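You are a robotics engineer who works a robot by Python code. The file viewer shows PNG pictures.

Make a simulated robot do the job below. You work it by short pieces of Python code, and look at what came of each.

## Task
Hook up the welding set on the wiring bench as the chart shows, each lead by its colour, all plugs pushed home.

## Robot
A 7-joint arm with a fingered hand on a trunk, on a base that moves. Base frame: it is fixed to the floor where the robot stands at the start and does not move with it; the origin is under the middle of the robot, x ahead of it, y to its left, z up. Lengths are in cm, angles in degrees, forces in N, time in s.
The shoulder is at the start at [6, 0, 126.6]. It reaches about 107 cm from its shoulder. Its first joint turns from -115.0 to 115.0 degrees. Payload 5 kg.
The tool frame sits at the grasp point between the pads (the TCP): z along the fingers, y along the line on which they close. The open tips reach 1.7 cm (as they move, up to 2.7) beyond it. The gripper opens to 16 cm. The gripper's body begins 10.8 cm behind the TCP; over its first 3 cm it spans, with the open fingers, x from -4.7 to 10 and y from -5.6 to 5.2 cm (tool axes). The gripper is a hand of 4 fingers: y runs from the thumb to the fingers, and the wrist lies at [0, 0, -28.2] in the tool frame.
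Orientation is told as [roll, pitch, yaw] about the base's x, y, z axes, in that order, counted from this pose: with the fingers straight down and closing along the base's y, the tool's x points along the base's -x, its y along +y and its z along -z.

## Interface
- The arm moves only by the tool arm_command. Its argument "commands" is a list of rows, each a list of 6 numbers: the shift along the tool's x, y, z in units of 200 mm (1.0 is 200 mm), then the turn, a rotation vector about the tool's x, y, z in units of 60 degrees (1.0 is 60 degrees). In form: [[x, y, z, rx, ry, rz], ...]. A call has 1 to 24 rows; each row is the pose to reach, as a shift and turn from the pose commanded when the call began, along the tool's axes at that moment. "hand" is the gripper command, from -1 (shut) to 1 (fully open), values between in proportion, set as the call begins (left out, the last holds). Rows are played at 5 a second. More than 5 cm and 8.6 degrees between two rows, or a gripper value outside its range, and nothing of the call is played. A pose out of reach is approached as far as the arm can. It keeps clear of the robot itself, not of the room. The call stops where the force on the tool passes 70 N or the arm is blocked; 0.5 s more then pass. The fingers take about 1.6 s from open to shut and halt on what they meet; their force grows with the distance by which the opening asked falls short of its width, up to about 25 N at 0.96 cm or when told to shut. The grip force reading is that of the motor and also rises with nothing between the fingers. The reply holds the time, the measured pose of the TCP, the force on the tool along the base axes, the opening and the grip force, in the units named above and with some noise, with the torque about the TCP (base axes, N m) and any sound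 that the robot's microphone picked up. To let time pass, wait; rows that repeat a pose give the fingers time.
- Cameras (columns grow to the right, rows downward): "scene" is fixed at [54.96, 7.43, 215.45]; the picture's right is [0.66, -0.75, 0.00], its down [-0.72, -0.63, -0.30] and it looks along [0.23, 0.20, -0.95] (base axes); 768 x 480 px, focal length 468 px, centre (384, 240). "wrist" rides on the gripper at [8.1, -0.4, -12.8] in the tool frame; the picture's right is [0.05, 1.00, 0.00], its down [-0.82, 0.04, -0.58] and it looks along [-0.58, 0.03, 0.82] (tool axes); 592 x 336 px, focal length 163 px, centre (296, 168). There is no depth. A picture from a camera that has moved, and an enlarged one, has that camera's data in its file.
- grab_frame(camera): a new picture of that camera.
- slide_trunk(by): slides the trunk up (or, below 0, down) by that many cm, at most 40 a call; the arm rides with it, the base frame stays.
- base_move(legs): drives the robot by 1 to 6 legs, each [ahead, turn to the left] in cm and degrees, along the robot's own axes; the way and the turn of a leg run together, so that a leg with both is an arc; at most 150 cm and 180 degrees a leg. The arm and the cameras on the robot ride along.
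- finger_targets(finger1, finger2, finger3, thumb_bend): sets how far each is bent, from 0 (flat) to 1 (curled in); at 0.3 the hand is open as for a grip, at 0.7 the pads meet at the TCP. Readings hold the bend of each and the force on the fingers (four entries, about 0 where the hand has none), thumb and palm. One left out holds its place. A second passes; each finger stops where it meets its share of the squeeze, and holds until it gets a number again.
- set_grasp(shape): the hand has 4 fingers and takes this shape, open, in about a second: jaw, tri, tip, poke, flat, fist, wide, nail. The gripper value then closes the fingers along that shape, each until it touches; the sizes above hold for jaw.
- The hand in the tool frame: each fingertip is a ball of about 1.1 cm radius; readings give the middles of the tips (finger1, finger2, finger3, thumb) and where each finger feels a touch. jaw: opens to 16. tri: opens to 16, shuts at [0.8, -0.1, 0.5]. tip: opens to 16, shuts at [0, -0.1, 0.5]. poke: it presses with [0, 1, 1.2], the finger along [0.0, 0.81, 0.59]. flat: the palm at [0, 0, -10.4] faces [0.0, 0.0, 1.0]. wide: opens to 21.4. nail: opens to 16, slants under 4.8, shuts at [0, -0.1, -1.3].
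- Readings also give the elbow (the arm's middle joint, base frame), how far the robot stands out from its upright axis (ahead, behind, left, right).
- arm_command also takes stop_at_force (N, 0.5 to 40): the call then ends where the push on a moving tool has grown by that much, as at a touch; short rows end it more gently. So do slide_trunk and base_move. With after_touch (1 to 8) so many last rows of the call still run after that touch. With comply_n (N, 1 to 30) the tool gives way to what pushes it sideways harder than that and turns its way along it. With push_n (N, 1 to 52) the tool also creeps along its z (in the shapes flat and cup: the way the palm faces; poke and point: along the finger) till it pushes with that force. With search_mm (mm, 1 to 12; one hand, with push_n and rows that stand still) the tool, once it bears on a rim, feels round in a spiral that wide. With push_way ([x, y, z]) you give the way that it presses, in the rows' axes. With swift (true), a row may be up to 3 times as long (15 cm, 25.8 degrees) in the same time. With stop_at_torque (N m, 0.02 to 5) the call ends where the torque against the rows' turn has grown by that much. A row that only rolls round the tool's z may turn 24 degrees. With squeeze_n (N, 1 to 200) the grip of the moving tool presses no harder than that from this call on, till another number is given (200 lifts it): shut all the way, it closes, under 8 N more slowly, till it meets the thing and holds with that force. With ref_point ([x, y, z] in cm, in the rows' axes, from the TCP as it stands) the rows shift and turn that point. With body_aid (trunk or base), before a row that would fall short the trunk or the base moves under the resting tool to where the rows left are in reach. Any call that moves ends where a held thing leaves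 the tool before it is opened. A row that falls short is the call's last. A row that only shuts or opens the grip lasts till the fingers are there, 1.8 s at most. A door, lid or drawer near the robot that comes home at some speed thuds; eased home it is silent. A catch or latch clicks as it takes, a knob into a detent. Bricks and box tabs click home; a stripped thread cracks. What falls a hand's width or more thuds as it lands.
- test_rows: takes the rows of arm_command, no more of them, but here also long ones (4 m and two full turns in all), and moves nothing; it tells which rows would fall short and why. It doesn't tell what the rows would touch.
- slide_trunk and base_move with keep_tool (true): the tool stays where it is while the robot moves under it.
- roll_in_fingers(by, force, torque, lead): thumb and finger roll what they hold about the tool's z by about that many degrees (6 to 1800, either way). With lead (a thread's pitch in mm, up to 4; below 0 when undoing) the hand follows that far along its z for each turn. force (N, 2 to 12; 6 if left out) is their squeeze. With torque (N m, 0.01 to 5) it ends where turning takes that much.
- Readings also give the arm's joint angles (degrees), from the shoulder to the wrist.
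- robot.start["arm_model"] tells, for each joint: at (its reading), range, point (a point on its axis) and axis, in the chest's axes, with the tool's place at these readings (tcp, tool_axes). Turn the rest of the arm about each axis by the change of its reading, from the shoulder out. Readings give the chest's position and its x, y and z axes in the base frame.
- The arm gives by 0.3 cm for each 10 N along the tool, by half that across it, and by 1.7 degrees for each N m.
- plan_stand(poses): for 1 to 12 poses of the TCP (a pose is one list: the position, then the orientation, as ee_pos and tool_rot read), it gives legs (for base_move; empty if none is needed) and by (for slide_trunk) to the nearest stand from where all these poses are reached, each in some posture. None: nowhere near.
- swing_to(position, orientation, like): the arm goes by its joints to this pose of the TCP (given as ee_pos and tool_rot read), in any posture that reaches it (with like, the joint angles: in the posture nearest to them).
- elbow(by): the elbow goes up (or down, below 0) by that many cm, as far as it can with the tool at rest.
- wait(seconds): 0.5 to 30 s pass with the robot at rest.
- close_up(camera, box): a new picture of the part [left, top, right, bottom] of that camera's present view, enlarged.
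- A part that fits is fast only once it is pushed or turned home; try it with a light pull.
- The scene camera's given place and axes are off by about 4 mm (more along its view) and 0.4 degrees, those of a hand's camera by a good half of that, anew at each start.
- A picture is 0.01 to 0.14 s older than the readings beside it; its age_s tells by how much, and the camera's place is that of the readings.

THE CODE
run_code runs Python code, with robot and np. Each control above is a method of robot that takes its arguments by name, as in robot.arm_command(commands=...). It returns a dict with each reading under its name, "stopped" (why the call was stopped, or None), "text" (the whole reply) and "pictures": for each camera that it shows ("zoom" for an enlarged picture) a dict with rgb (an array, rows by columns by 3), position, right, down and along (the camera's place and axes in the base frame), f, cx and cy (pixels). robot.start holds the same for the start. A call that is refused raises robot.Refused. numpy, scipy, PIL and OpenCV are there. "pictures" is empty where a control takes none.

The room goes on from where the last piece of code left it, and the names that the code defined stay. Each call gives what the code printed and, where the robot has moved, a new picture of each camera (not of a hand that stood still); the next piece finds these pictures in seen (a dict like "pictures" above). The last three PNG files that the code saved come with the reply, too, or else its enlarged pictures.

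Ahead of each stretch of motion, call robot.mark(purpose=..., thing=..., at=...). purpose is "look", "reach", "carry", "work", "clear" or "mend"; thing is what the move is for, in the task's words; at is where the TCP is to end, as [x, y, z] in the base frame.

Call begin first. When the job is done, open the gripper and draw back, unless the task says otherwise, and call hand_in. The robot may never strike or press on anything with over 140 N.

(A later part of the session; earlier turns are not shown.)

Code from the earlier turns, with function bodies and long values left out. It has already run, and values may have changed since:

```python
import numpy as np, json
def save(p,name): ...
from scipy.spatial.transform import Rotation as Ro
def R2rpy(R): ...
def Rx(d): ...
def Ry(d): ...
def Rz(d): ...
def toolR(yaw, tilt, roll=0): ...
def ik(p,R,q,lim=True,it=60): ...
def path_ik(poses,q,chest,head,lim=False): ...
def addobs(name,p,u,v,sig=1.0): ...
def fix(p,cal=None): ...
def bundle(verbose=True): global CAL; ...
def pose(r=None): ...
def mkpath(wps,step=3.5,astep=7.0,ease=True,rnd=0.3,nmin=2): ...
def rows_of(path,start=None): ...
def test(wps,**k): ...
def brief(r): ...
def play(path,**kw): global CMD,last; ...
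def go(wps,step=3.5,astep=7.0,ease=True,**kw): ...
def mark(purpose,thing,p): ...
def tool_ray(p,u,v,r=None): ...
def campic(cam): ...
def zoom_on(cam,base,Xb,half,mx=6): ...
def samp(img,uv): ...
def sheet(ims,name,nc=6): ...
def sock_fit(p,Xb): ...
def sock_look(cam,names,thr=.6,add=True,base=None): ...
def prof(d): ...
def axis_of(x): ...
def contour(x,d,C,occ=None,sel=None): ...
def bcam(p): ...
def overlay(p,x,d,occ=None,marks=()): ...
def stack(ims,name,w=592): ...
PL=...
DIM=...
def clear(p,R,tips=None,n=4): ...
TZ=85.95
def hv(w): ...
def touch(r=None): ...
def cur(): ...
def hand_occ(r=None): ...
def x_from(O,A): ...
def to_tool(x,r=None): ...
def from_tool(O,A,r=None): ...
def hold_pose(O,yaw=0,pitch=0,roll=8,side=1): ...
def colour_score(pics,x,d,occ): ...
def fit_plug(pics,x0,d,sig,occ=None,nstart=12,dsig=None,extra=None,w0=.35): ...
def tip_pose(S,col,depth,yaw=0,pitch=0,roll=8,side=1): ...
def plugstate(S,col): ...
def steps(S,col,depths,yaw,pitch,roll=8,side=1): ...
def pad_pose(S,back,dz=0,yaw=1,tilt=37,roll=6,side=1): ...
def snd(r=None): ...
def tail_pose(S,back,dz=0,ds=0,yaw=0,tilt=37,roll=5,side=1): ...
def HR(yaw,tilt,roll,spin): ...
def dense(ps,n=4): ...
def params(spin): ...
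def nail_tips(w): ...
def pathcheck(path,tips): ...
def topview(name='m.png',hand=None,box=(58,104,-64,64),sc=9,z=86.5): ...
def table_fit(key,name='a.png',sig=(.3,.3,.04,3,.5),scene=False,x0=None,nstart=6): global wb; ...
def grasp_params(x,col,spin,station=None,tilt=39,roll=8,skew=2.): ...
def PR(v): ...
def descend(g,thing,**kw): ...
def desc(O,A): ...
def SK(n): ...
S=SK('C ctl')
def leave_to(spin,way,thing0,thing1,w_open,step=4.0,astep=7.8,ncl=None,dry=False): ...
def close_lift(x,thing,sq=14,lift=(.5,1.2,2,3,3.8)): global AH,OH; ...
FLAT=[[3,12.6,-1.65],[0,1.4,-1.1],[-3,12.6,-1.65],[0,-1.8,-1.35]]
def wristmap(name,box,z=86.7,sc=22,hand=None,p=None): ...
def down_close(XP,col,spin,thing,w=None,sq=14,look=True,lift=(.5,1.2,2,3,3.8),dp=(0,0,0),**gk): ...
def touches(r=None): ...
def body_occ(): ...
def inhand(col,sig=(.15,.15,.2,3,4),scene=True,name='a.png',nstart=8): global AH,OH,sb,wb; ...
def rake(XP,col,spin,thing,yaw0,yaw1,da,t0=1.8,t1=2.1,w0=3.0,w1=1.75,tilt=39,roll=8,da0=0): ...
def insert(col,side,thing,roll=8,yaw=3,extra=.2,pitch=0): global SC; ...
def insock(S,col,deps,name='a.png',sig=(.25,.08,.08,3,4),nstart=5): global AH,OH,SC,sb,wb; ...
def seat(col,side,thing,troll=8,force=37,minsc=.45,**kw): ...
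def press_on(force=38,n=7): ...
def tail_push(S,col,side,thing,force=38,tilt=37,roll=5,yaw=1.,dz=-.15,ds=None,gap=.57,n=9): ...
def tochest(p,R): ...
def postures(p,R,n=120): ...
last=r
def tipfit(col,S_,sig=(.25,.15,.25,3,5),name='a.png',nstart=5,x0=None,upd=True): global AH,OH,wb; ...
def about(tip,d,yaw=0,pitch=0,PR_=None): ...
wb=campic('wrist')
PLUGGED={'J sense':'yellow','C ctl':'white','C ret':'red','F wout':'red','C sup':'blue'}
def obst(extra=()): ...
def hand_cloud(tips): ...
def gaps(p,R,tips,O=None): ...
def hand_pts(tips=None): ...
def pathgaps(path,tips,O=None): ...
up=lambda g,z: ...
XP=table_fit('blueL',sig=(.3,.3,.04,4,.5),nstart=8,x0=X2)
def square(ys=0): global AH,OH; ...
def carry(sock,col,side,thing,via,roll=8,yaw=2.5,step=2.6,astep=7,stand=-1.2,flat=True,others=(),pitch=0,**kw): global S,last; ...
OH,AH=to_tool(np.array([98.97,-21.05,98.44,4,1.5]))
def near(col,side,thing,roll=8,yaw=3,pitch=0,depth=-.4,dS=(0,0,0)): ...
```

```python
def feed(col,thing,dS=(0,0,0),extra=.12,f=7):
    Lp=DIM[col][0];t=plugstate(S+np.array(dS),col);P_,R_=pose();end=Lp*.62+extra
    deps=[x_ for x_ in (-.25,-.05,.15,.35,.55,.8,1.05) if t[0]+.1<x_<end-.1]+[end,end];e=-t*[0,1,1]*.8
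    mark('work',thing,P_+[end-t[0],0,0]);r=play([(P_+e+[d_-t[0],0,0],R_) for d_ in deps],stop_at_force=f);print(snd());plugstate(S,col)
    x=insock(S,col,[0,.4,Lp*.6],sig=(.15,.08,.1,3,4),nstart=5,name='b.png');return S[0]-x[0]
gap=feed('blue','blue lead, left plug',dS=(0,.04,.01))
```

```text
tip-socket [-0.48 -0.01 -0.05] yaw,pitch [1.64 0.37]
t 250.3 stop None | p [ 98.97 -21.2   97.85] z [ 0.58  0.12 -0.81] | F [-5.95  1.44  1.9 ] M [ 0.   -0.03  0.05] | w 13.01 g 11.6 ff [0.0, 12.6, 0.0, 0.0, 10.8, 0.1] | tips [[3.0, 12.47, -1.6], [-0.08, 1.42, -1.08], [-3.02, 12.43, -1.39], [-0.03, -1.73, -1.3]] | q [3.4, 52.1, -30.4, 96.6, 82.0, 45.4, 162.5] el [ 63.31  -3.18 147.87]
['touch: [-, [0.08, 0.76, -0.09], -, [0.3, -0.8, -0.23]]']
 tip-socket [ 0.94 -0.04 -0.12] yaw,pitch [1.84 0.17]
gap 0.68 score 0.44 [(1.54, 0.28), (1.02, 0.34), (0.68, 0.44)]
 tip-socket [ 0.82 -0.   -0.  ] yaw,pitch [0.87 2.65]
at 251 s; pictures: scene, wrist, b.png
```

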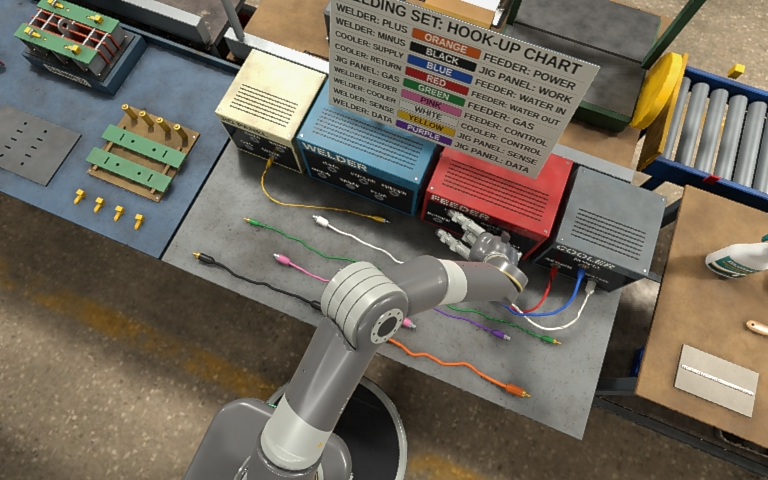

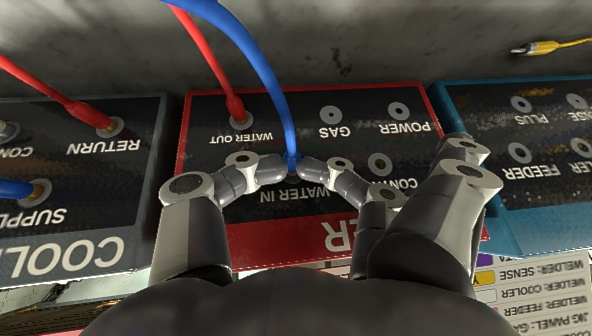

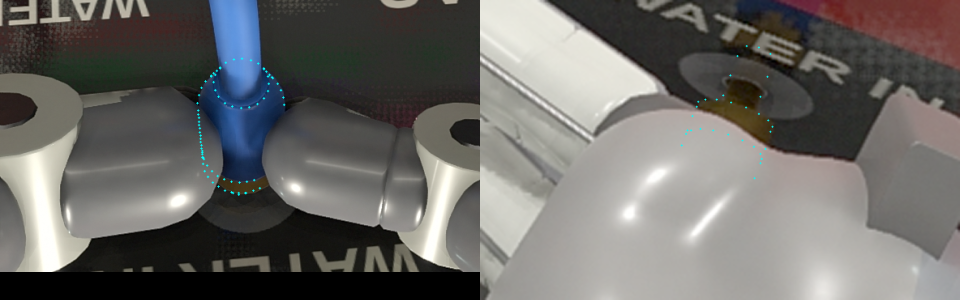

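```python
def home(col,side,thing,gap,troll=8,force=37,**kw):
    Lp=DIM[col][0];r=tail_push(S,col,side,thing,force=force,roll=troll,gap=gap,dz=-.15,n=9,**kw)
    ok='snap' in r['text'];insock(S,col,[Lp*.55,Lp],sig=(.15,.04,.04,2,3),nstart=3);print('SNAP' if ok else 'NO SNAP');return ok
ok=home('blue',1,'blue lead, left plug',gap)
```

```text
t 252.2 stop None | p [ 96.64 -20.87  96.82] z [ 0.6   0.12 -0.79] | F [-0.1   0.98  0.1 ] M [ 0.03 -0.02 -0.01] | w 2.22 g 0.1 ff [0.1, 0.1, 0.1, 0.0, 0.0, 0.0] | tips [[2.96, 12.46, -1.42], [-0.03, 2.28, -1.24], [-2.92, 12.32, -1.29], [0.01, -2.42, -1.38]] | q [4.7, 50.7, -28.7, 102.1, 88.7, 45.8, 152.9] el [ 63.02  -4.03 148.58]
 off by [0.07 0.17 0.  ]
t 256.1 stop None | p [ 97.93 -20.97  96.76] z [ 0.6   0.11 -0.79] | F [-37.96   4.66  -0.2 ] M [-0.07 -0.37 -0.06] | w 0.39 g 25.0 ff [0.1, 18.0, 0.0, 0.0, 4.3, 0.1] | tips [[3.06, 9.42, 0.5], [-0.09, 0.82, -1.48], [-3.06, 9.51, 0.49], [0.01, -1.29, -1.67]] | q [4.6, 52.3, -28.6, 98.8, 87.4, 45.0, 156.2] el [ 63.27  -3.99 147.77]
['mean force: [-35.65, -7.98, 0.13]', 'touch: [-, [-0.66, 0.06, -0.59], -, [-0.66, -0.41, -0.55]]', 'heard: snap']
gap 0.02 score 0.56 [(0.76, 0.45), (0.02, 0.56)]
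 tip-socket [ 1.48  0.02 -0.03] yaw,pitch [1.67 0.09]
SNAP
at 256 s; pictures: scene, wrist, a.png
```

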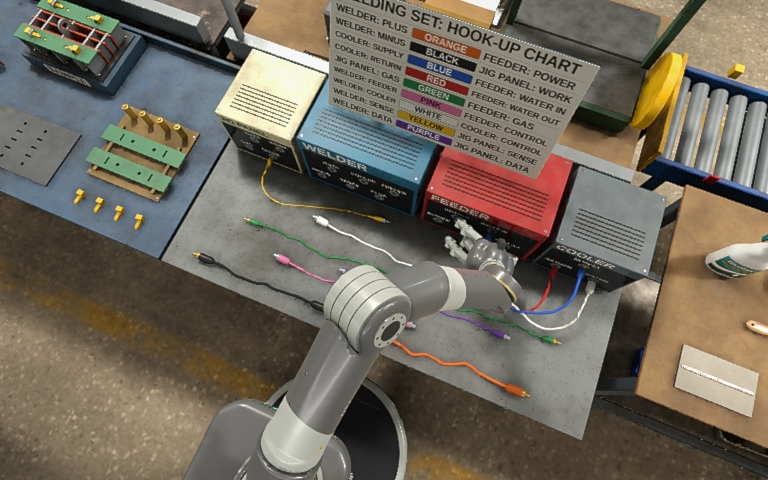

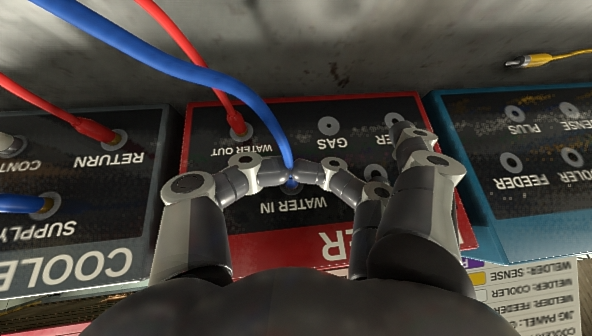

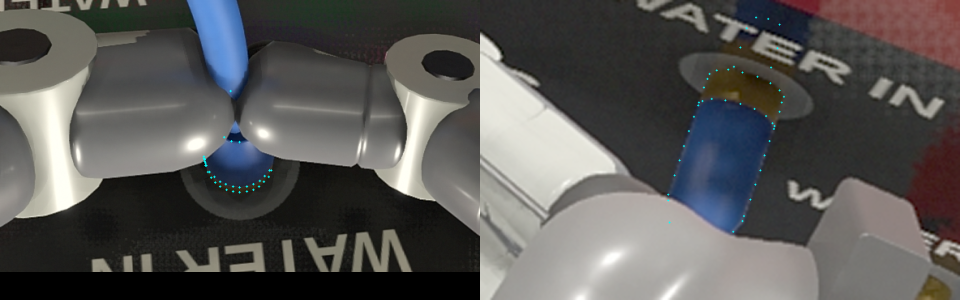

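```python
PLUGGED['F win']='blue'
def qtrack(path,q=None):
    q=np.array(last['joint angles']) if q is None else q;Q=[]
    for p,R in path:
        q,e=ik(*tochest(p,R),q,lim=False,it=20);Q.append(q.copy())
    Q=np.array(Q);print(' q7 %.0f..%.0f end'%(Q[:,6].min(),Q[:,6].max()),np.round(Q[-1]),'min|q6| %.0f'%np.abs(Q[:,5]).min())
def leave_to(spin,way,thing0,thing1,w_open,step=4.0,astep=7.8,dry=False):
    p0=params(spin);wps=dense([p0,p0+[-2,0,1.8,0,0,0,0]]+[np.array(w,float) for w in way]);path=mkpath(wps,step,astep);P_,R_=cur();path=[(P_+[-.7,0,0],R_)]+path
    pathgaps(path[3:],nail_tips(w_open));qtrack(path)
    if dry:return
    k=4 if len(path)<=28 else len(path)-24
    mark('clear',thing0,path[k-1][0]);r=play(path[:k],hand=hv(w_open));path=path[k:]
    if r['stopped']:return r
    mark('reach',thing1,path[-1][0]);r=play(path);print(snd());return r
way=[[91,-12,101.5,20,33,8,0],[89.5,9,97,66,37,8,0],[89.8,23.8,90.6,89,39,8,0]]
r=leave_to(0,way,'blue lead, left plug','white lead, left plug',2.5)
XP=table_fit('whiteL',sig=(.6,.6,.04,5,.5),nstart=12)
g=grasp_params(XP,'white',0,station=2.3);W=clear(*PR(g),tips=nail_tips(2.5))
topview('m.png',hand=[W],box=(60,104,-30,60),sc=12);
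```

```text
rows 13 | plugs (2.49, 'thh2', 0) | panel (2.95, 'thh1', 12) | table (4.0, 'thn+', 12)
 q7 127..158 end [-11.  62.  -9.  83.  42.  67. 127.] min|q6| 45
t 257.4 stop None | p [ 93.66 -14.74 100.73] z [ 0.53  0.25 -0.81] | F [-1.04  0.66  0.  ] M [0.02 0.02 0.02] | w 2.5 g 0.0 ff [0.1, 0.1, 0.0, 0.0, 0.1, 0.0] | tips [[2.96, 12.39, -1.56], [0.01, 2.28, -1.15], [-2.97, 12.44, -1.5], [-0.08, -2.6, -1.38]] | q [2.3, 43.0, -28.3, 107.3, 75.1, 49.7, 151.4] el [ 59.72  -2.42 152.7 ]
t 260.4 stop None | p [89.61 23.97 90.38] z [-0.1   0.63 -0.77] | F [-0.32 -0.32  0.2 ] M [0.   0.04 0.02] | w 2.55 g 0.1 ff [0.0, 0.0, 0.0, 0.0, 0.0, 0.0] | tips [[2.96, 12.39, -1.56], [0.01, 2.28, -1.15], [-2.97, 12.44, -1.5], [-0.03, -2.61, -1.48]] | q [-11.5, 61.3, -9.1, 84.0, 42.6, 67.2, 127.1] el [ 66.23   7.37 141.96]
[]
whiteL [89.88 26.53 87.01 83.46 -0.18] moved [-0.12 -0.27 -0.04 -3.54 -0.18] score 0.43
 panel: [(3.38, 'thh1'), (5.17, 'w2'), (5.49, 'palm3'), (5.86, 'thb')]  table: [(-0.03, 'thn+'), (0.17, 'thh2'), (0.22, 'f2n+'), (0.25, 'th'), (0.5, 'f1')]
at 260 s; pictures: scene, wrist, a.png, m.png
```

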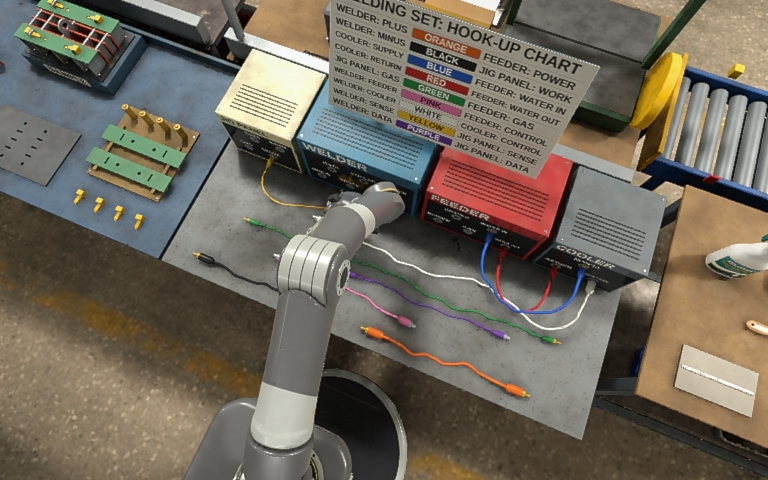

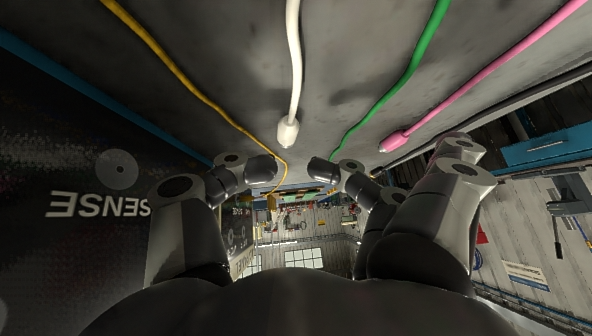

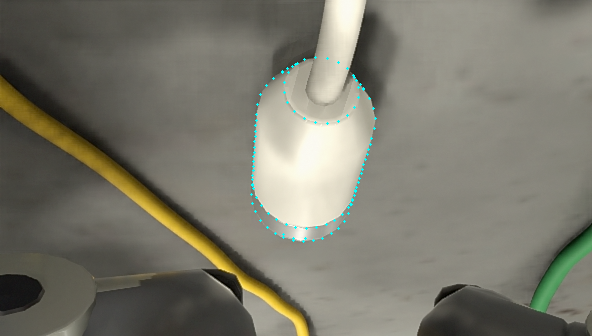

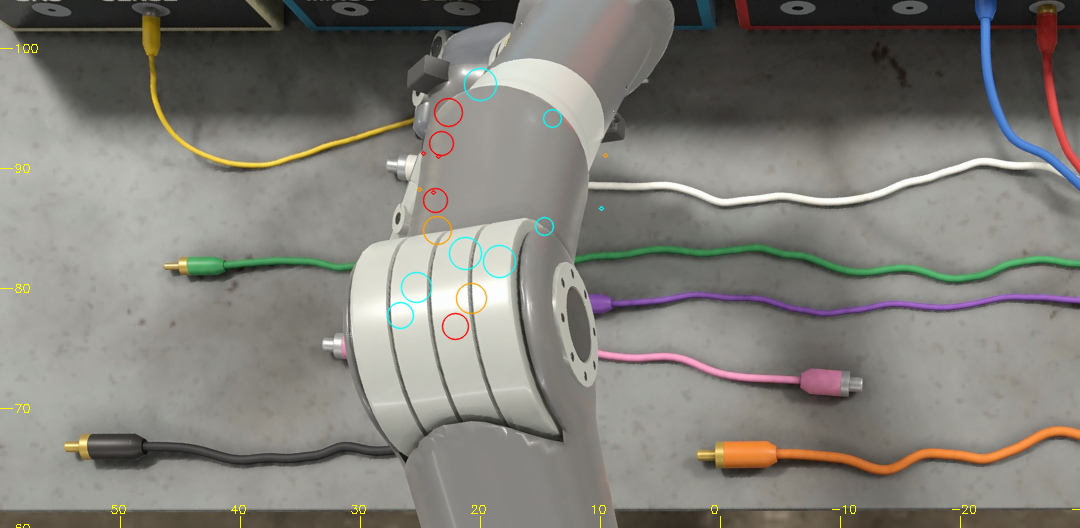

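```python
XP[3]=85.5
r=down_close(XP,'white',0,'white lead, left plug',sq=14,station=2.3,lift=(.5,1.2,2,2.8))
```

```text
t 261.5 stop None | p [89.6  24.08 87.56] z [-0.08  0.64 -0.77] | F [-0.09 -0.92  0.1 ] M [ 0.04 -0.01  0.  ] | w 2.55 g 0.1 ff [0.0, 0.1, 0.1, 0.0, 0.0, 0.0] | tips [[2.96, 12.39, -1.56], [0.01, 2.28, -1.15], [-2.97, 12.44, -1.5], [-0.03, -2.61, -1.48]] | q [-10.9, 64.1, -8.2, 83.7, 46.3, 64.3, 126.0] el [ 67.2    7.17 140.02]
t 263.1 stop stopped in row 5: the force on the tool changed by as much as was asked; the commanded pose now lies on the row's line, as far along as the tool got | p [89.55 24.41 86.71] z [-0.08  0.64 -0.77] | F [ 0.09 -0.03  1.7 ] M [-0.01 -0.12 -0.06] | w 2.51 g 0.0 ff [0.0, 0.0, 0.0, 0.1, 0.0, 0.0] | tips [[2.96, 12.39, -1.56], [0.01, 2.28, -1.15], [-2.97, 12.44, -1.5], [-0.03, -2.61, -1.48]] | q [-11.0, 65.1, -8.0, 83.3, 47.1, 63.5, 125.7] el [ 67.4    6.94 139.38]
["stopped in row 5: the force on the tool changed by as much as was asked; the commanded pose now lies on the row's line, as far along as the tool got"]
 above plan by [0.01 0.12 0.18]
t 264.4 stop None | p [89.51 24.44 86.67] z [-0.08  0.64 -0.77] | F [ 0.1  -0.66  2.4 ] M [-0.07  0.15  0.01] | w 1.4 g 14.1 ff [1.6, 10.9, 0.0, 0.1, 10.9, 0.0] | tips [[3.02, 11.49, -0.68], [-0.03, 1.64, -1.18], [-3.05, 11.32, -0.51], [-0.02, -2.04, -1.44]] | q [-11.0, 65.1, -8.0, 83.3, 46.9, 63.7, 125.8] el [ 67.4    6.94 139.38]
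['mean force: [-0.05, -0.13, 1.49]', 'touch: [[3.61, 11.38, 0.01], [0.0, 0.84, -0.77], -, [-0.1, -1.0, -0.78]]']
t 265.8 stop None | p [89.29 24.26 89.52] z [-0.08  0.63 -0.77] | F [ 0.7  -0.44 -0.4 ] M [0.02 0.07 0.  ] | w 1.24 g 13.8 ff [0.0, 12.2, 0.0, 0.1, 12.1, 0.1] | tips [[3.0, 9.54, 0.43], [-0.03, 1.64, -1.18], [-2.99, 9.43, 0.46], [0.02, -2.0, -1.4]] | q [-11.5, 61.7, -8.6, 85.3, 45.3, 65.2, 126.5] el [ 66.37   7.18 141.52]
['touch: [-, [-0.01, 0.76, -0.81], -, [-0.09, -1.1, -0.82]]']
plug [89.69 26.51 89.78 85.11  0.52] score 0.30 n 1
plug [89.7  26.45 89.8  85.03  0.34] score 0.32 n 2
 in hand: O [-1.91 -0.29  1.14] tilt 38.3 yslope -2.8 axis at x=0: [ 0.   -0.17 -0.37] station -2.44
at 266 s; pictures: scene, wrist, b.png, a.png
```

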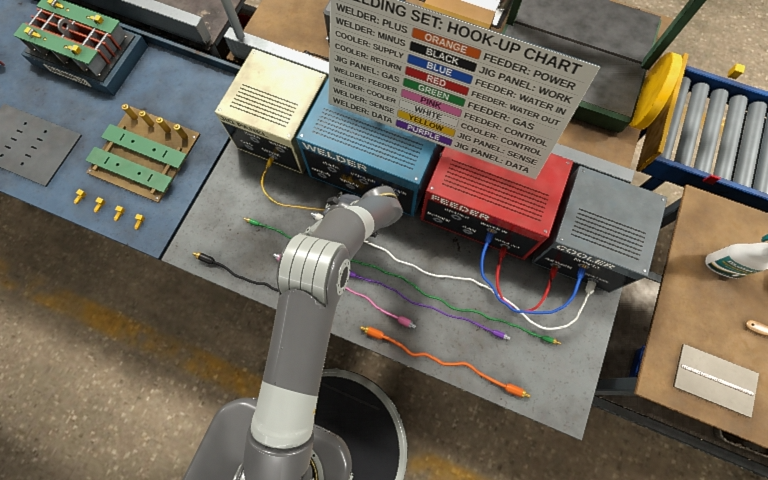

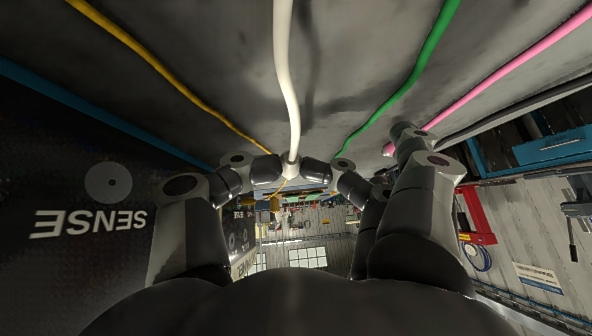

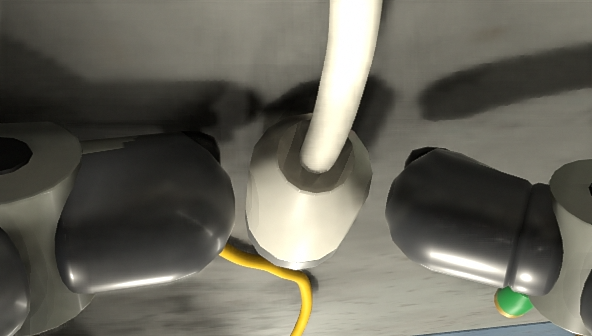

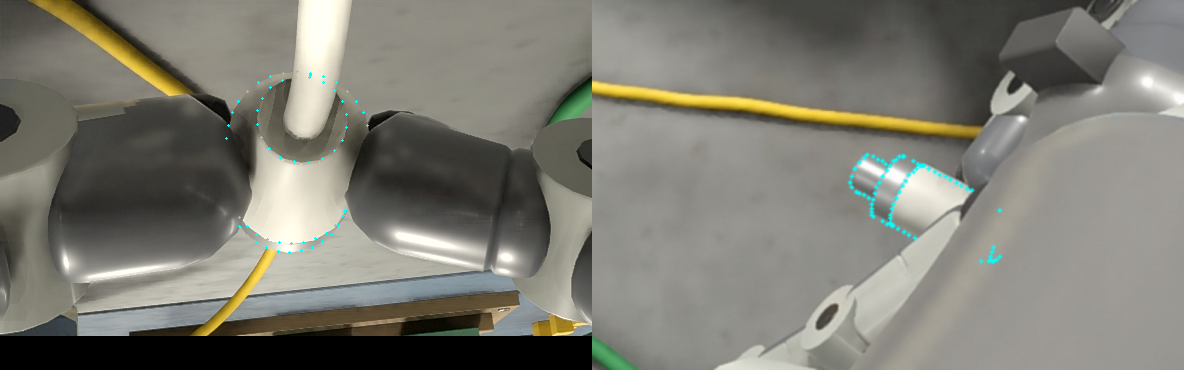

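```python
O_=np.array([77.6,24.3,TZ+.05+1.05]);w=hold_pose(O_,106,0,8,1);mark('carry','white lead, left plug',w[0])
last=robot.finger_targets(finger1=0,finger3=0)
wps=[hold_pose([83.5,25.8,90.3],96,0,8,1),hold_pose(O_+[.3,0,2.2],106,0,8,1),(w[0]+[0,0,.9],w[1])]
path=mkpath(wps,2.6,6);pathgaps(path,FLAT);r=play(path)
r=go([(w[0]+[0,0,-.4],w[1])],step=.35,ease=False,stop_at_force=3);print(snd(),pose()[0]-w[0]);print(from_tool(OH,AH))
```

```text
rows 7 | plugs (20.79, 'thn-', 0) | panel (5.11, 'thh1', 0) | table (1.19, 'thn+', 6)
t 268.6 stop None | p [78.12 22.39 87.81] z [-0.31  0.56 -0.77] | F [ 0.76  0.7  -0.3 ] M [-0.03  0.04  0.02] | w 13.23 g 12.4 ff [0.5, 12.1, 0.0, 0.0, 12.2, 0.1] | tips [[3.04, 12.29, -1.48], [-0.03, 1.64, -1.18], [-2.97, 12.09, -1.27], [0.02, -2.0, -1.4]] | q [-11.2, 59.5, -6.6, 94.9, 34.0, 67.4, 111.5] el [ 65.87   7.2  142.87]
t 269.7 stop stopped in row 3: the force on the tool changed by as much as was asked; the commanded pose now lies on the row's line, as far along as the tool got | p [78.2  22.22 87.46] z [-0.3   0.56 -0.77] | F [ 0.73 -0.66 -0.4 ] M [-0.    0.02  0.05] | w 13.74 g 8.9 ff [0.1, 8.8, 0.0, 0.0, 8.6, 0.0] | tips [[2.93, 12.95, -2.0], [-0.05, 1.67, -1.06], [-3.05, 12.53, -1.63], [0.0, -1.86, -1.41]] | q [-11.0, 59.7, -6.4, 94.8, 34.1, 67.0, 110.6] el [ 66.17   7.14 142.59]
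['touch: [-, [0.13, 1.0, -0.99], -, [0.02, -0.92, -0.84]]', "stopped in row 3: the force on the tool changed by as much as was asked; the commanded pose now lies on the row's line, as far along as the tool got"] [0.2  0.11 0.67]
[ 77.8   24.4   87.72 106.07   0.04]
at 270 s; pictures: scene, wrist
```

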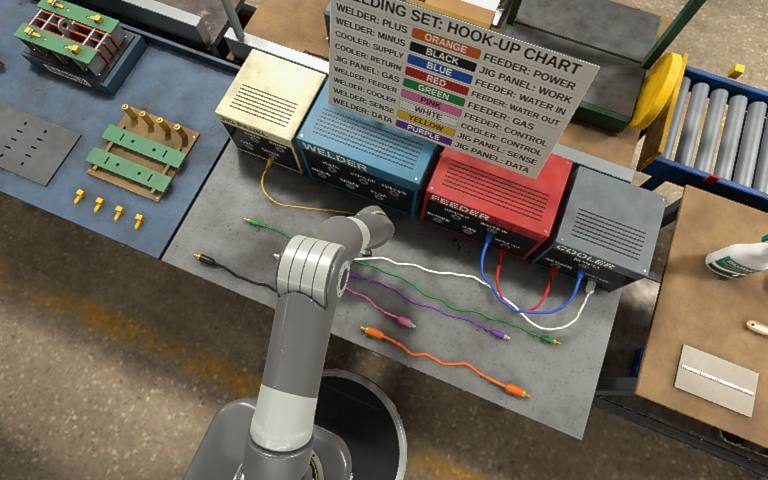

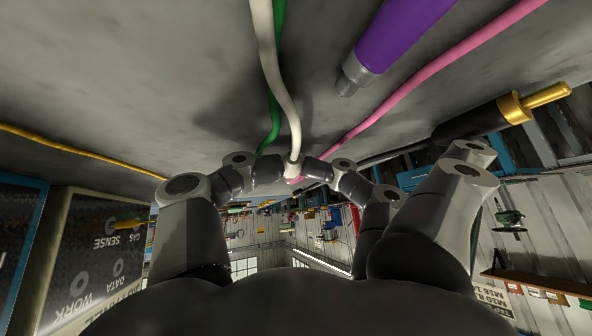

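```python
p0=params(0);P_,R_=cur()
way=[p0,p0+[0,-.3,4.5,0,-3,0,0],np.array([86,16,96,40,30,0,-85.]),np.array([94.6,11.3,93,-30,37,-10,-175.]),np.array([96.6,10.2,90.0,-37,39,-12,-180.])]
path=mkpath(dense(way),3.5,7.8);pathgaps(path[2:],nail_tips(3.8));qtrack(path)
mark('clear','white lead, left plug',path[2][0])
r=play([(P_+[0,0,-.3],R_),(P_+[0,0,-.3],R_)]+path[:2],hand=hv(2.8));print(snd())
mark('reach','yellow lead, right plug',path[-1][0]);r=play(path[2:],hand=hv(3.8));print(snd())
XP=table_fit('yellowR',sig=(.5,.5,.04,5,.5),nstart=12)
topview('m.png',box=(60,104,-30,60),sc=12);wristmap('b.png',(76,103,-6,24),sc=26)
```

```text
rows 17 | plugs (19.77, 'f1', 16) | panel (1.07, 'camR', 16) | table (2.61, 'f3', 9)
 q7 7..112 end [-45.  65. -30.  89. 158. -32.  10.] min|q6| 2
t 271.0 stop None | p [78.65 21.8  92.02] z [-0.25  0.53 -0.81] | F [ 0.54  0.98 -0.1 ] M [-0.03  0.01  0.01] | w 2.76 g 0.0 ff [0.0, 0.0, 0.0, 0.0, 0.0, 0.0] | tips [[3.09, 12.59, -1.51], [0.0, 2.51, -1.13], [-2.94, 12.33, -1.36], [0.08, -2.76, -1.49]] | q [-12.9, 51.9, -8.2, 100.1, 34.1, 64.6, 111.5] el [ 63.37   7.35 147.55]
[]
t 275.6 stop None | p [96.49  9.96 90.02] z [ 0.41 -0.5  -0.76] | F [-0.41  0.03  0.4 ] M [0.   0.01 0.02] | w 3.47 g 0.0 ff [0.0, 0.0, 0.0, 0.1, 0.1, 0.0] | tips [[2.99, 12.5, -1.45], [-0.01, 2.81, -1.11], [-3.11, 12.28, -1.39], [0.03, -3.13, -1.43]] | q [-38.0, 61.4, -20.0, 89.9, 143.0, -36.1, 21.2] el [ 60.31  21.7  141.68]
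[]
yellowR [ 97.27   7.53  86.66 -80.6    0.15] moved [ 0.17 -0.07  0.01  5.4   0.15] score 0.60
at 276 s; pictures: scene, wrist, a.png, m.png, b.png
```

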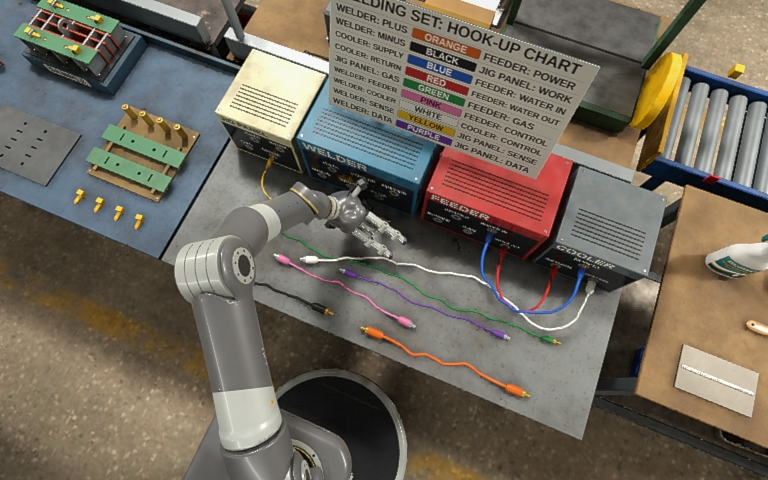

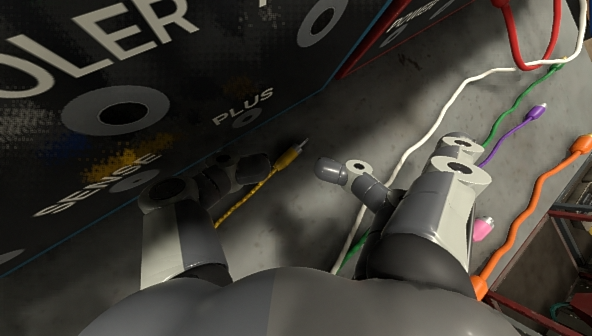

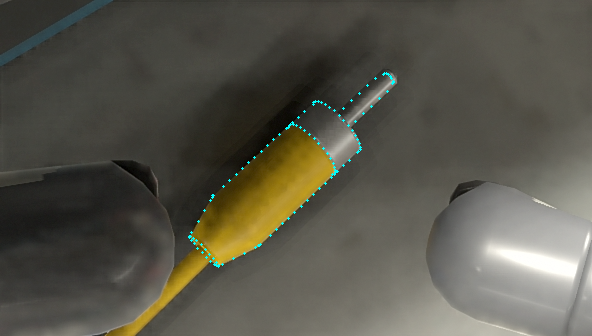

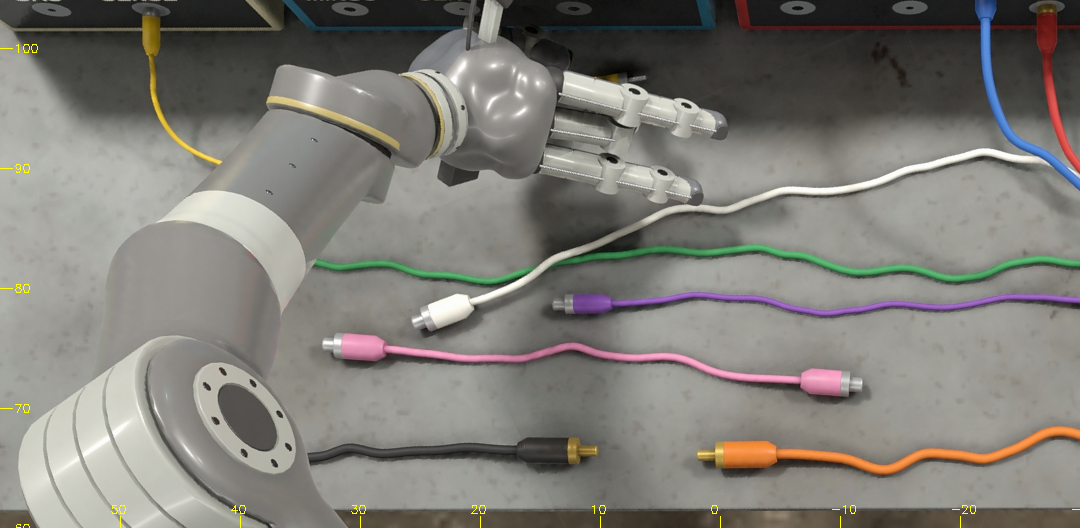

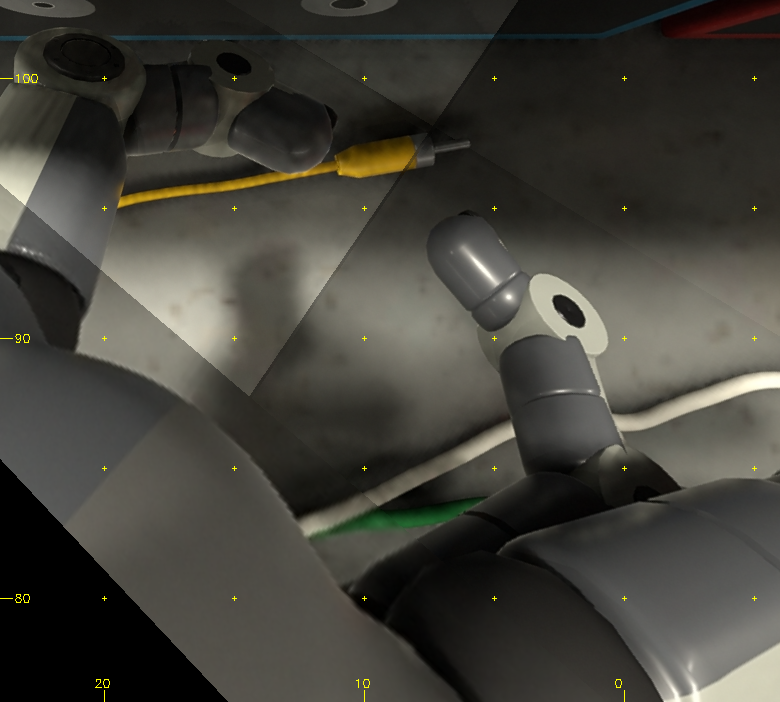

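```python
PL['whiteL']=[77.6,24.3,108]
def g_thumb(T,yaw,w,tilt=39,roll=12,spin=180,z=TZ+.62):
    side=1 if spin==0 else -1;g=np.array([0,0,z,yaw,tilt,side*roll,spin],float);p,R=PR(g);S_=hand_pts(nail_tips(w))
    c=min((p+R@np.array(S_[k][0]) for k in('thn+','thn-')),key=lambda c:c[2]);g[:2]=np.array(T)-c[:2];return g
ga=g_thumb([97.8,10.1],-38,3.47,tilt=42,roll=11);gb=g_thumb([95.9,10.1],-50,2.5,tilt=40,roll=11);gc=g_thumb([94.2,10.25],-66,1.5,roll=11)
for g_,w_ in((ga,3.47),(gb,2.5),(gc,1.5)):print(g_,gaps(*PR(g_),nail_tips(w_)))
qtrack([PR(ga),PR(gb),PR(gc)])
mark('reach','yellow lead, right plug',PR(gc)[0])
r=go([PR(up(ga,2.2)),PR(up(ga,1.1))],step=1.5,astep=5)
p,R=PR(ga);r=go([(p+[0,0,-.4],R)],step=.35,ease=False,stop_at_force=3);print(snd());e=pose()[0]-p;print(' above plan by',e)
save(zoom_on('wrist',campic('wrist'),np.array([96.9,9.3,86.6]),3.5),'b.png')
```

```text
[ 97.16   8.23  86.57 -38.    42.   -11.   180.  ] plugs 18.55 f1 | panel 0.88 thh2 | table -0.25 thh2
[ 95.25   8.7   86.57 -50.    40.   -11.   180.  ] plugs 21.04 f1 | panel 1.51 thh1 | table -0.12 thn-
[ 93.64   9.27  86.57 -66.    39.   -11.   180.  ] plugs 19.89 w2 | panel 1.49 thh1 | table -0.01 thn-
 q7 28..37 end [-34.  70. -16.  73. 168. -62.  37.] min|q6| 31
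t 276.6 stop None | p [97.09  8.02 87.51] z [ 0.44 -0.53 -0.73] | F [ 1.04 -0.35  0.  ] M [-0.02 -0.    0.  ] | w 3.47 g 0.1 ff [0.0, 0.1, 0.0, 0.0, 0.0, 0.0] | tips [[2.99, 12.5, -1.45], [-0.01, 2.81, -1.11], [-3.11, 12.28, -1.39], [0.03, -3.13, -1.43]] | q [-40.2, 66.1, -24.2, 89.4, 139.7, -32.4, 27.1] el [ 60.25  23.39 139.09]
t 278.0 stop stopped in row 4: the force on the tool changed by as much as was asked; the commanded pose now lies on the row's line, as far along as the tool got | p [97.05  8.03 86.96] z [ 0.44 -0.52 -0.73] | F [-0.19 -0.25  1.4 ] M [ 0.09 -0.02 -0.01] | w 3.69 g 0.0 ff [0.0, 0.0, 0.1, 0.1, 2.1, 0.1] | tips [[2.99, 12.5, -1.45], [-0.01, 2.81, -1.11], [-3.11, 12.28, -1.39], [0.04, -3.19, -1.4]] | q [-40.6, 67.0, -24.7, 89.4, 139.0, -31.3, 28.3] el [ 60.32  23.54 138.68]
['touch: [-, -, -, [-0.77, -3.32, -0.23]]', "stopped in row 4: the force on the tool changed by as much as was asked; the commanded pose now lies on the row's line, as far along as the tool got"]
 above plan by [-0.06 -0.05  0.42]
at 278 s; pictures: scene, wrist, b.png
```

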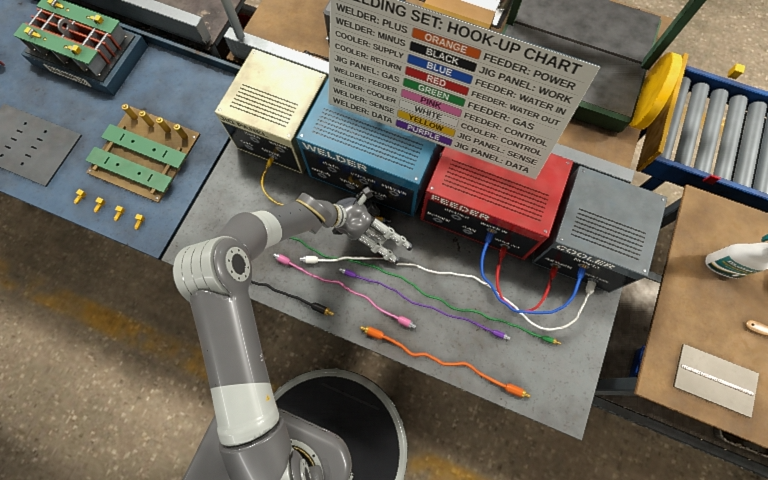

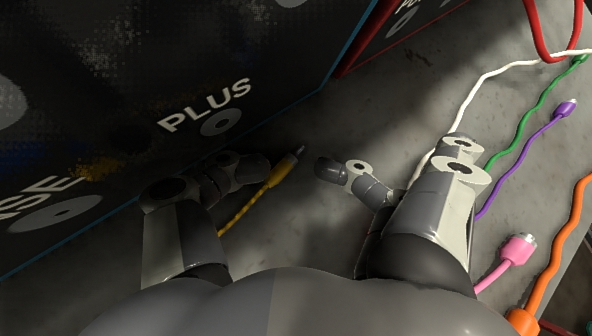

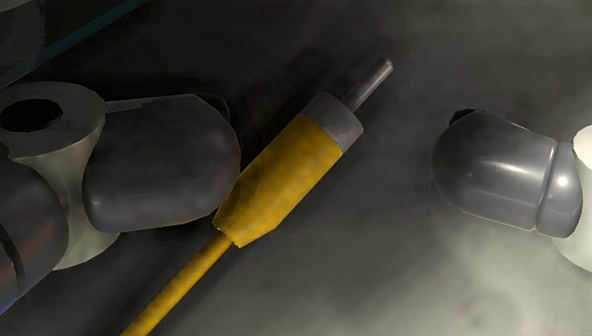

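```python
r=go([PR(up(gb,.4))],step=.55,astep=3.5,ease=False,hand=hv(2.5));print(snd())
r=go([PR(up(gc,.28))],step=.55,astep=4,hand=hv(1.6));print(snd())
XP=table_fit('yellowR',sig=(.6,.5,.04,8,.5),nstart=16,x0=np.array([94.3,7.6,86.65,-70,0]));print(params(180))
wristmap('b.png',(76,103,-6,24),sc=26)
```

```text
t 279.2 stop None | p [95.15  8.42 86.87] z [ 0.3  -0.59 -0.75] | F [-0.54  0.92  0.4 ] M [0.02 0.03 0.01] | w 2.07 g 0.0 ff [0.0, 0.0, 0.0, 0.0, 0.1, 0.1] | tips [[2.98, 11.84, -0.92], [0.05, 1.67, -1.38], [-3.01, 11.71, -0.79], [-0.02, -2.32, -1.56]] | q [-34.0, 66.5, -14.9, 83.1, 147.4, -48.1, 33.8] el [ 62.34  20.61 138.46]
[]
t 281.0 stop None | p [93.5   9.17 86.7 ] z [ 0.12 -0.64 -0.76] | F [0.5 1.2 0. ] M [-0.   -0.01  0.01] | w 1.64 g 0.0 ff [0.0, 0.1, 0.0, 0.0, 0.1, 0.0] | tips [[3.01, 12.56, -1.47], [-0.04, 1.86, -1.21], [-2.99, 12.51, -1.56], [0.02, -2.11, -1.4]] | q [-26.1, 68.9, -3.1, 73.6, 154.4, -67.8, 46.0] el [ 64.72  17.06 137.06]
[]
yellowR [ 94.39   7.08  86.66 -78.84   0.2 ] moved [ 0.09 -0.52  0.01 -8.84  0.2 ] score 0.57
[ 93.63   9.28  86.73 -65.64  39.05 -11.04 180.  ]
at 281 s; pictures: scene, wrist, a.png, b.png
```

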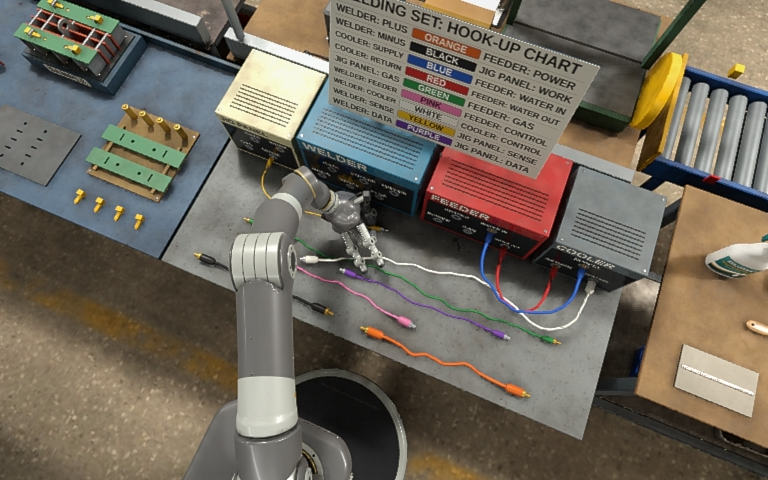

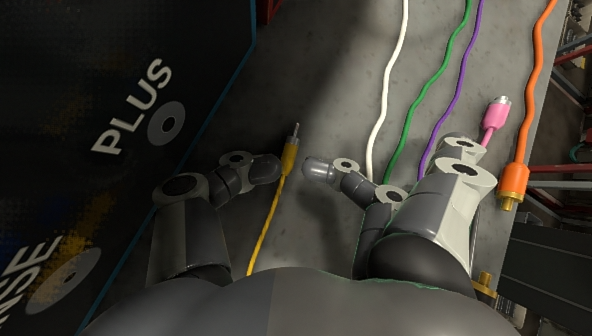

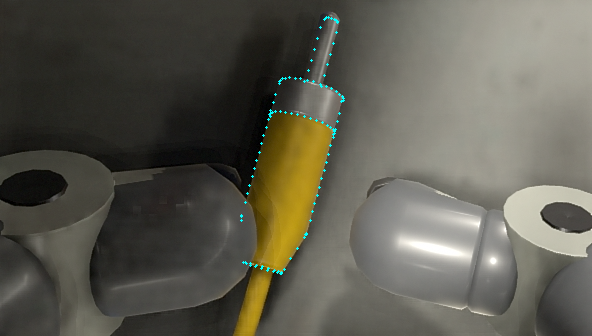

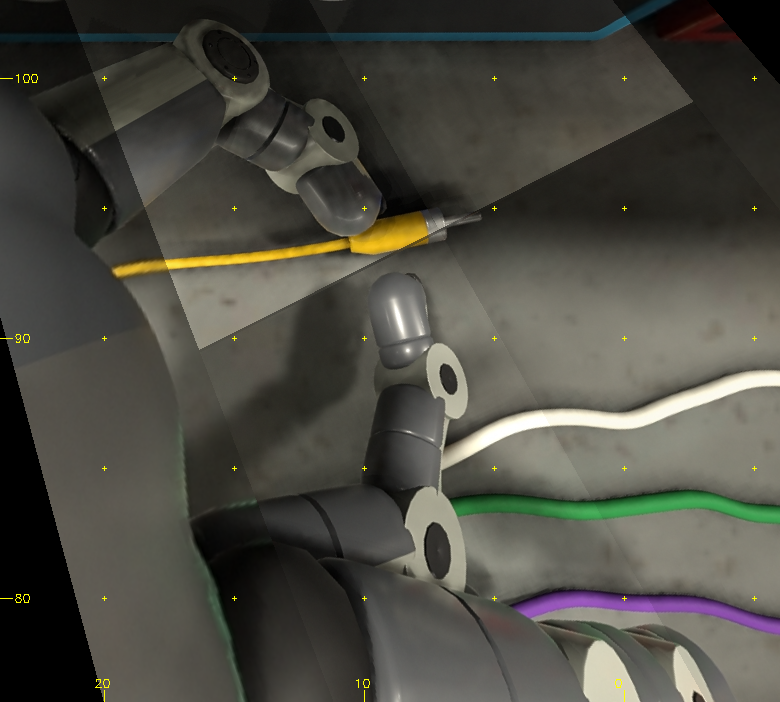

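```python
g=grasp_params(XP,'yellow',180,station=2.1,tilt=41,roll=8.5,skew=-2.);g[0]-=.2;p,R=PR(g);print(g,gaps(p,R,nail_tips(1.6)))
r=go([(p+[0,0,.35],R)],step=.5,astep=3.5,ease=False)
r=go([(p+[0,0,-.5],R)],step=.3,ease=False,stop_at_force=3);print(snd());e=pose()[0]-p;print(' above plan by',e)
if e[2]<.35:
    r=close_lift(XP+[-.2,0,0,1,0],'yellow lead, right plug',sq=200);print(snd());x=inhand('yellow',sig=(.25,.25,.2,3,3))
```

```text
[ 93.79   9.14  86.57 -76.84  41.    -8.5  180.  ] plugs 18.80 w2 | panel 0.40 thh1 | table -0.00 thn-
t 282.4 stop None | p [93.54  9.05 86.93] z [ 0.03 -0.66 -0.75] | F [-1.11  0.79  0.5 ] M [ 0.03 -0.03  0.01] | w 1.64 g 0.0 ff [0.1, 0.1, 0.0, 0.0, 0.0, 0.1] | tips [[3.01, 12.56, -1.47], [-0.04, 1.86, -1.21], [-2.99, 12.51, -1.56], [0.02, -2.11, -1.4]] | q [-22.1, 72.1, 2.8, 66.2, 157.1, -79.2, 57.6] el [ 66.1   15.03 134.74]
t 283.8 stop stopped in row 4: the force on the tool changed by as much as was asked; the commanded pose now lies on the row's line, as far along as the tool got | p [93.74  9.08 86.71] z [ 0.04 -0.66 -0.75] | F [-0.13 -0.06  0.9 ] M [ 0.04 -0.08  0.03] | w 1.64 g 0.0 ff [0.0, 0.0, 0.0, 0.1, 1.2, 0.0] | tips [[3.01, 12.56, -1.47], [-0.04, 1.86, -1.21], [-2.99, 12.51, -1.56], [0.02, -2.11, -1.4]] | q [-20.1, 73.3, 6.5, 65.4, 153.5, -81.2, 60.2] el [ 66.74  14.43 134.24]
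['touch: [-, -, -, [-0.7, -2.1, -0.36]]', "stopped in row 4: the force on the tool changed by as much as was asked; the commanded pose now lies on the row's line, as far along as the tool got"]
 above plan by [0.09 0.03 0.18]
t 285.4 stop None | p [93.56  9.13 86.58] z [ 0.03 -0.67 -0.75] | F [-1.55  0.72  2.8 ] M [-0.03  0.33 -0.04] | w 0.43 g 16.8 ff [0.0, 10.3, 0.9, 0.0, 10.0, 0.0] | tips [[3.05, 11.0, -0.38], [-0.03, 1.18, -1.18], [-3.0, 11.41, -0.61], [0.04, -1.6, -1.43]] | q [-20.1, 73.4, 6.6, 65.1, 153.9, -81.6, 59.9] el [ 67.08  14.24 134.12]
['mean force: [-0.26, 0.25, 0.83]', 'touch: [-, [0.03, 0.4, -0.22], [-3.74, 11.32, 0.06], [-0.27, -0.86, -0.38]]']
t 287.1 stop None | p [93.72  9.05 90.55] z [ 0.04 -0.66 -0.75] | F [-0.13  0.57 -1.2 ] M [ 0.02 -0.01 -0.02] | w 0.2 g 10.6 ff [0.0, 11.2, 0.1, 0.1, 11.1, 0.1] | tips [[2.93, 9.39, 0.51], [0.02, 1.2, -1.16], [-2.98, 9.27, 0.44], [-0.02, -1.6, -1.32]] | q [-15.7, 69.2, 14.2, 68.6, 149.6, -86.8, 63.8] el [ 66.95  11.67 137.06]
['touch: [-, [-0.05, 0.48, -0.19], -, [-0.29, -0.8, -0.2]]']
plug [ 94.39   7.01  90.61 -76.41   2.69] score 0.60 n 1
plug [ 94.39   7.08  90.7  -76.72   0.18] score 0.60 n 2
 in hand: O [ 1.68 -0.18  1.23] tilt 40.8 yslope -0.2 axis at x=0: [ 0.   -0.17 -0.22] station -2.23
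at 287 s; pictures: scene, wrist, a.png
```

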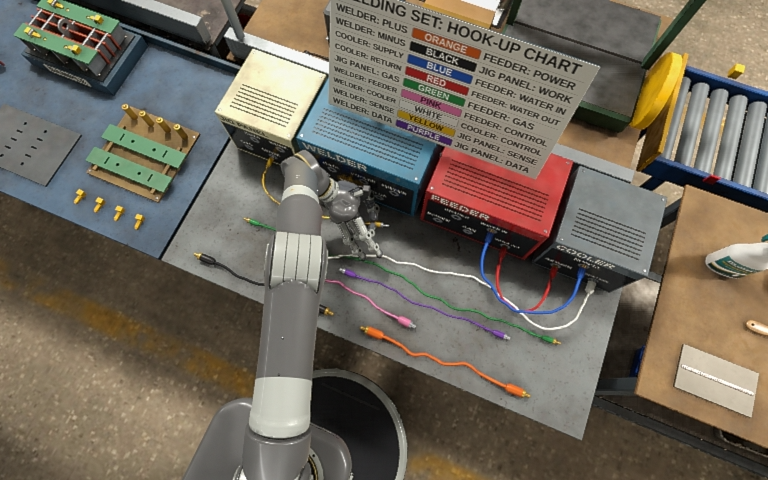

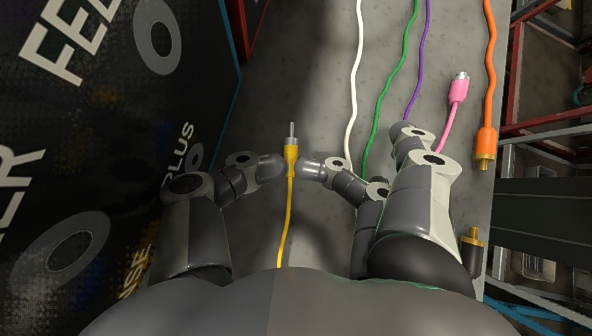

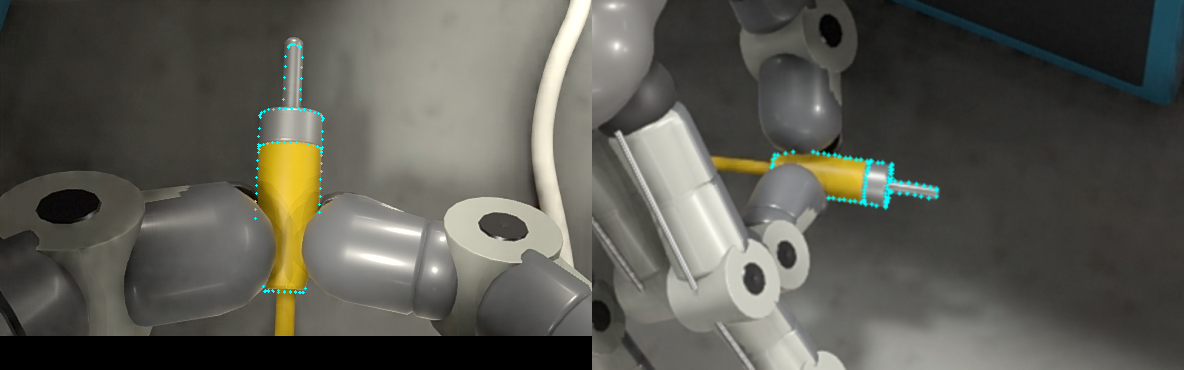

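```python
S=SK('W sense');w=tip_pose(S,'yellow',-1.2,-3,0,8,-1);o=postures(*w,n=150)
via=[[92.8,12.5,91.4,-50],[95,18.8,91.3,-15]]
path=mkpath([hold_pose(v[:3],v[3],0,8,-1) for v in via]+[w],2.6,7);qtrack(path);pathgaps(path,FLAT)
print(robot.test_rows(commands=rows_of(path))['text'])
```

```text
[ -53.  154. -147.  102.   -1. -102.  -49.] el [ 20.  15. -33.] margin 0
   [ -79.  130. -102.  102.  -30.  -77.  -81.] el [ 15.  29. -24.] margin 25
   [ -80.  102.  -80.  102.  -51.  -49. -107.] el [17. 36. -9.] margin 32
   [ -69.   76.  -56.  102.  -61.  -19. -140.] el [23. 34.  8.] margin 32
   [ -62.   67.  -45.  102.  -44.   -8. -172.] el [26. 31. 12.] margin 0
   [  -0.  154.  147.  102.   23. -115.  -22.] el [ 26.   2. -33.] margin 0
   [-59.  65. -42. 102. -23.  -6. 164.] el [27. 30. 14.] margin 8
   [-57.  64. -39. 102.  -3.  -6. 142.] el [27. 29. 14.] margin 30
   [-54.  62. -35. 102.  33.  -7. 103.] el [29. 28. 16.] margin 45
   [-48.  59. -27. 102.  60. -11.  73.] el [30. 25. 17.] margin 45
   [ -9.  57.  22. 102.  77. -47.  45.] el [40.  7. 18.] margin 45
   [ 12.  70.  50. 102.  75. -70.  37.] el [43. -5. 11.] margin 45
   [ 25.  94.  73. 102.  69. -95.  28.] el [ 43. -13.  -4.] margin 45
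   [  25.  133.  105.  102.   48. -117.    4.] el [ 34.  -9. -25.] margin 22
   [-58.  64. -40. 102. 164.   6. -30.] el [27. 29. 14.] margin 0
   [ -56.   62.  -37.  102. -164.    6.  -65.] el [28. 28. 15.] margin 0
   [ -49.   59.  -28.  102. -127.   11. -109.] el [30. 25. 17.] margin 37
   [ -33.   54.   -8.  102. -118.   25. -138.] el [35. 18. 19.] margin 34
   [   4.   64.   39.  102. -136.   60. -172.] el [42. -0. 14.] margin 0
   [ -53.  154. -147.  102.  115.  102.   67.] el [ 20.  15. -33.] margin 0
   [ -77.  134. -107.  102.  107.   82.   57.] el [ 16.  27. -26.] margin 21
   [-80. 102. -80. 102. 103.  49.  47.] el [17. 36. -9.] margin 32
   [-72.  81. -61. 102. 106.  25.  36.] el [21. 36.  4.] margin 40
   [-62.  67. -45. 102. 133.   8.   3.] el [26. 31. 12.] margin 31
   [  16.   76.   56.  102. -150.   77.  172.] el [43. -7.  7.] margin 0
   [ 28. 119.  93. 102. 164. 112. 121.] el [ 38. -12. -19.] margin 0
   [ 14. 147. 126. 102. 134. 118.  89.] el [ 29.  -3. -31.] margin 8
 q7 46..63 end [-12.  56.  18. 102.  77. -44.  46.] min|q6| 44
 rows 13 | plugs (16.52, 'thh1', 12) | panel (1.21, 'thh1', 0) | table (4.11, 'thn-', 0)
every row is in reach
fingertips at the last pose, as now bent (base frame): [[90.4, 41.9, 93.5], [85.1, 48.7, 91.6], [86.1, 40.2, 89.6], [84.2, 51.4, 91.4]]
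at 287 s; pictures: scene, wrist
```

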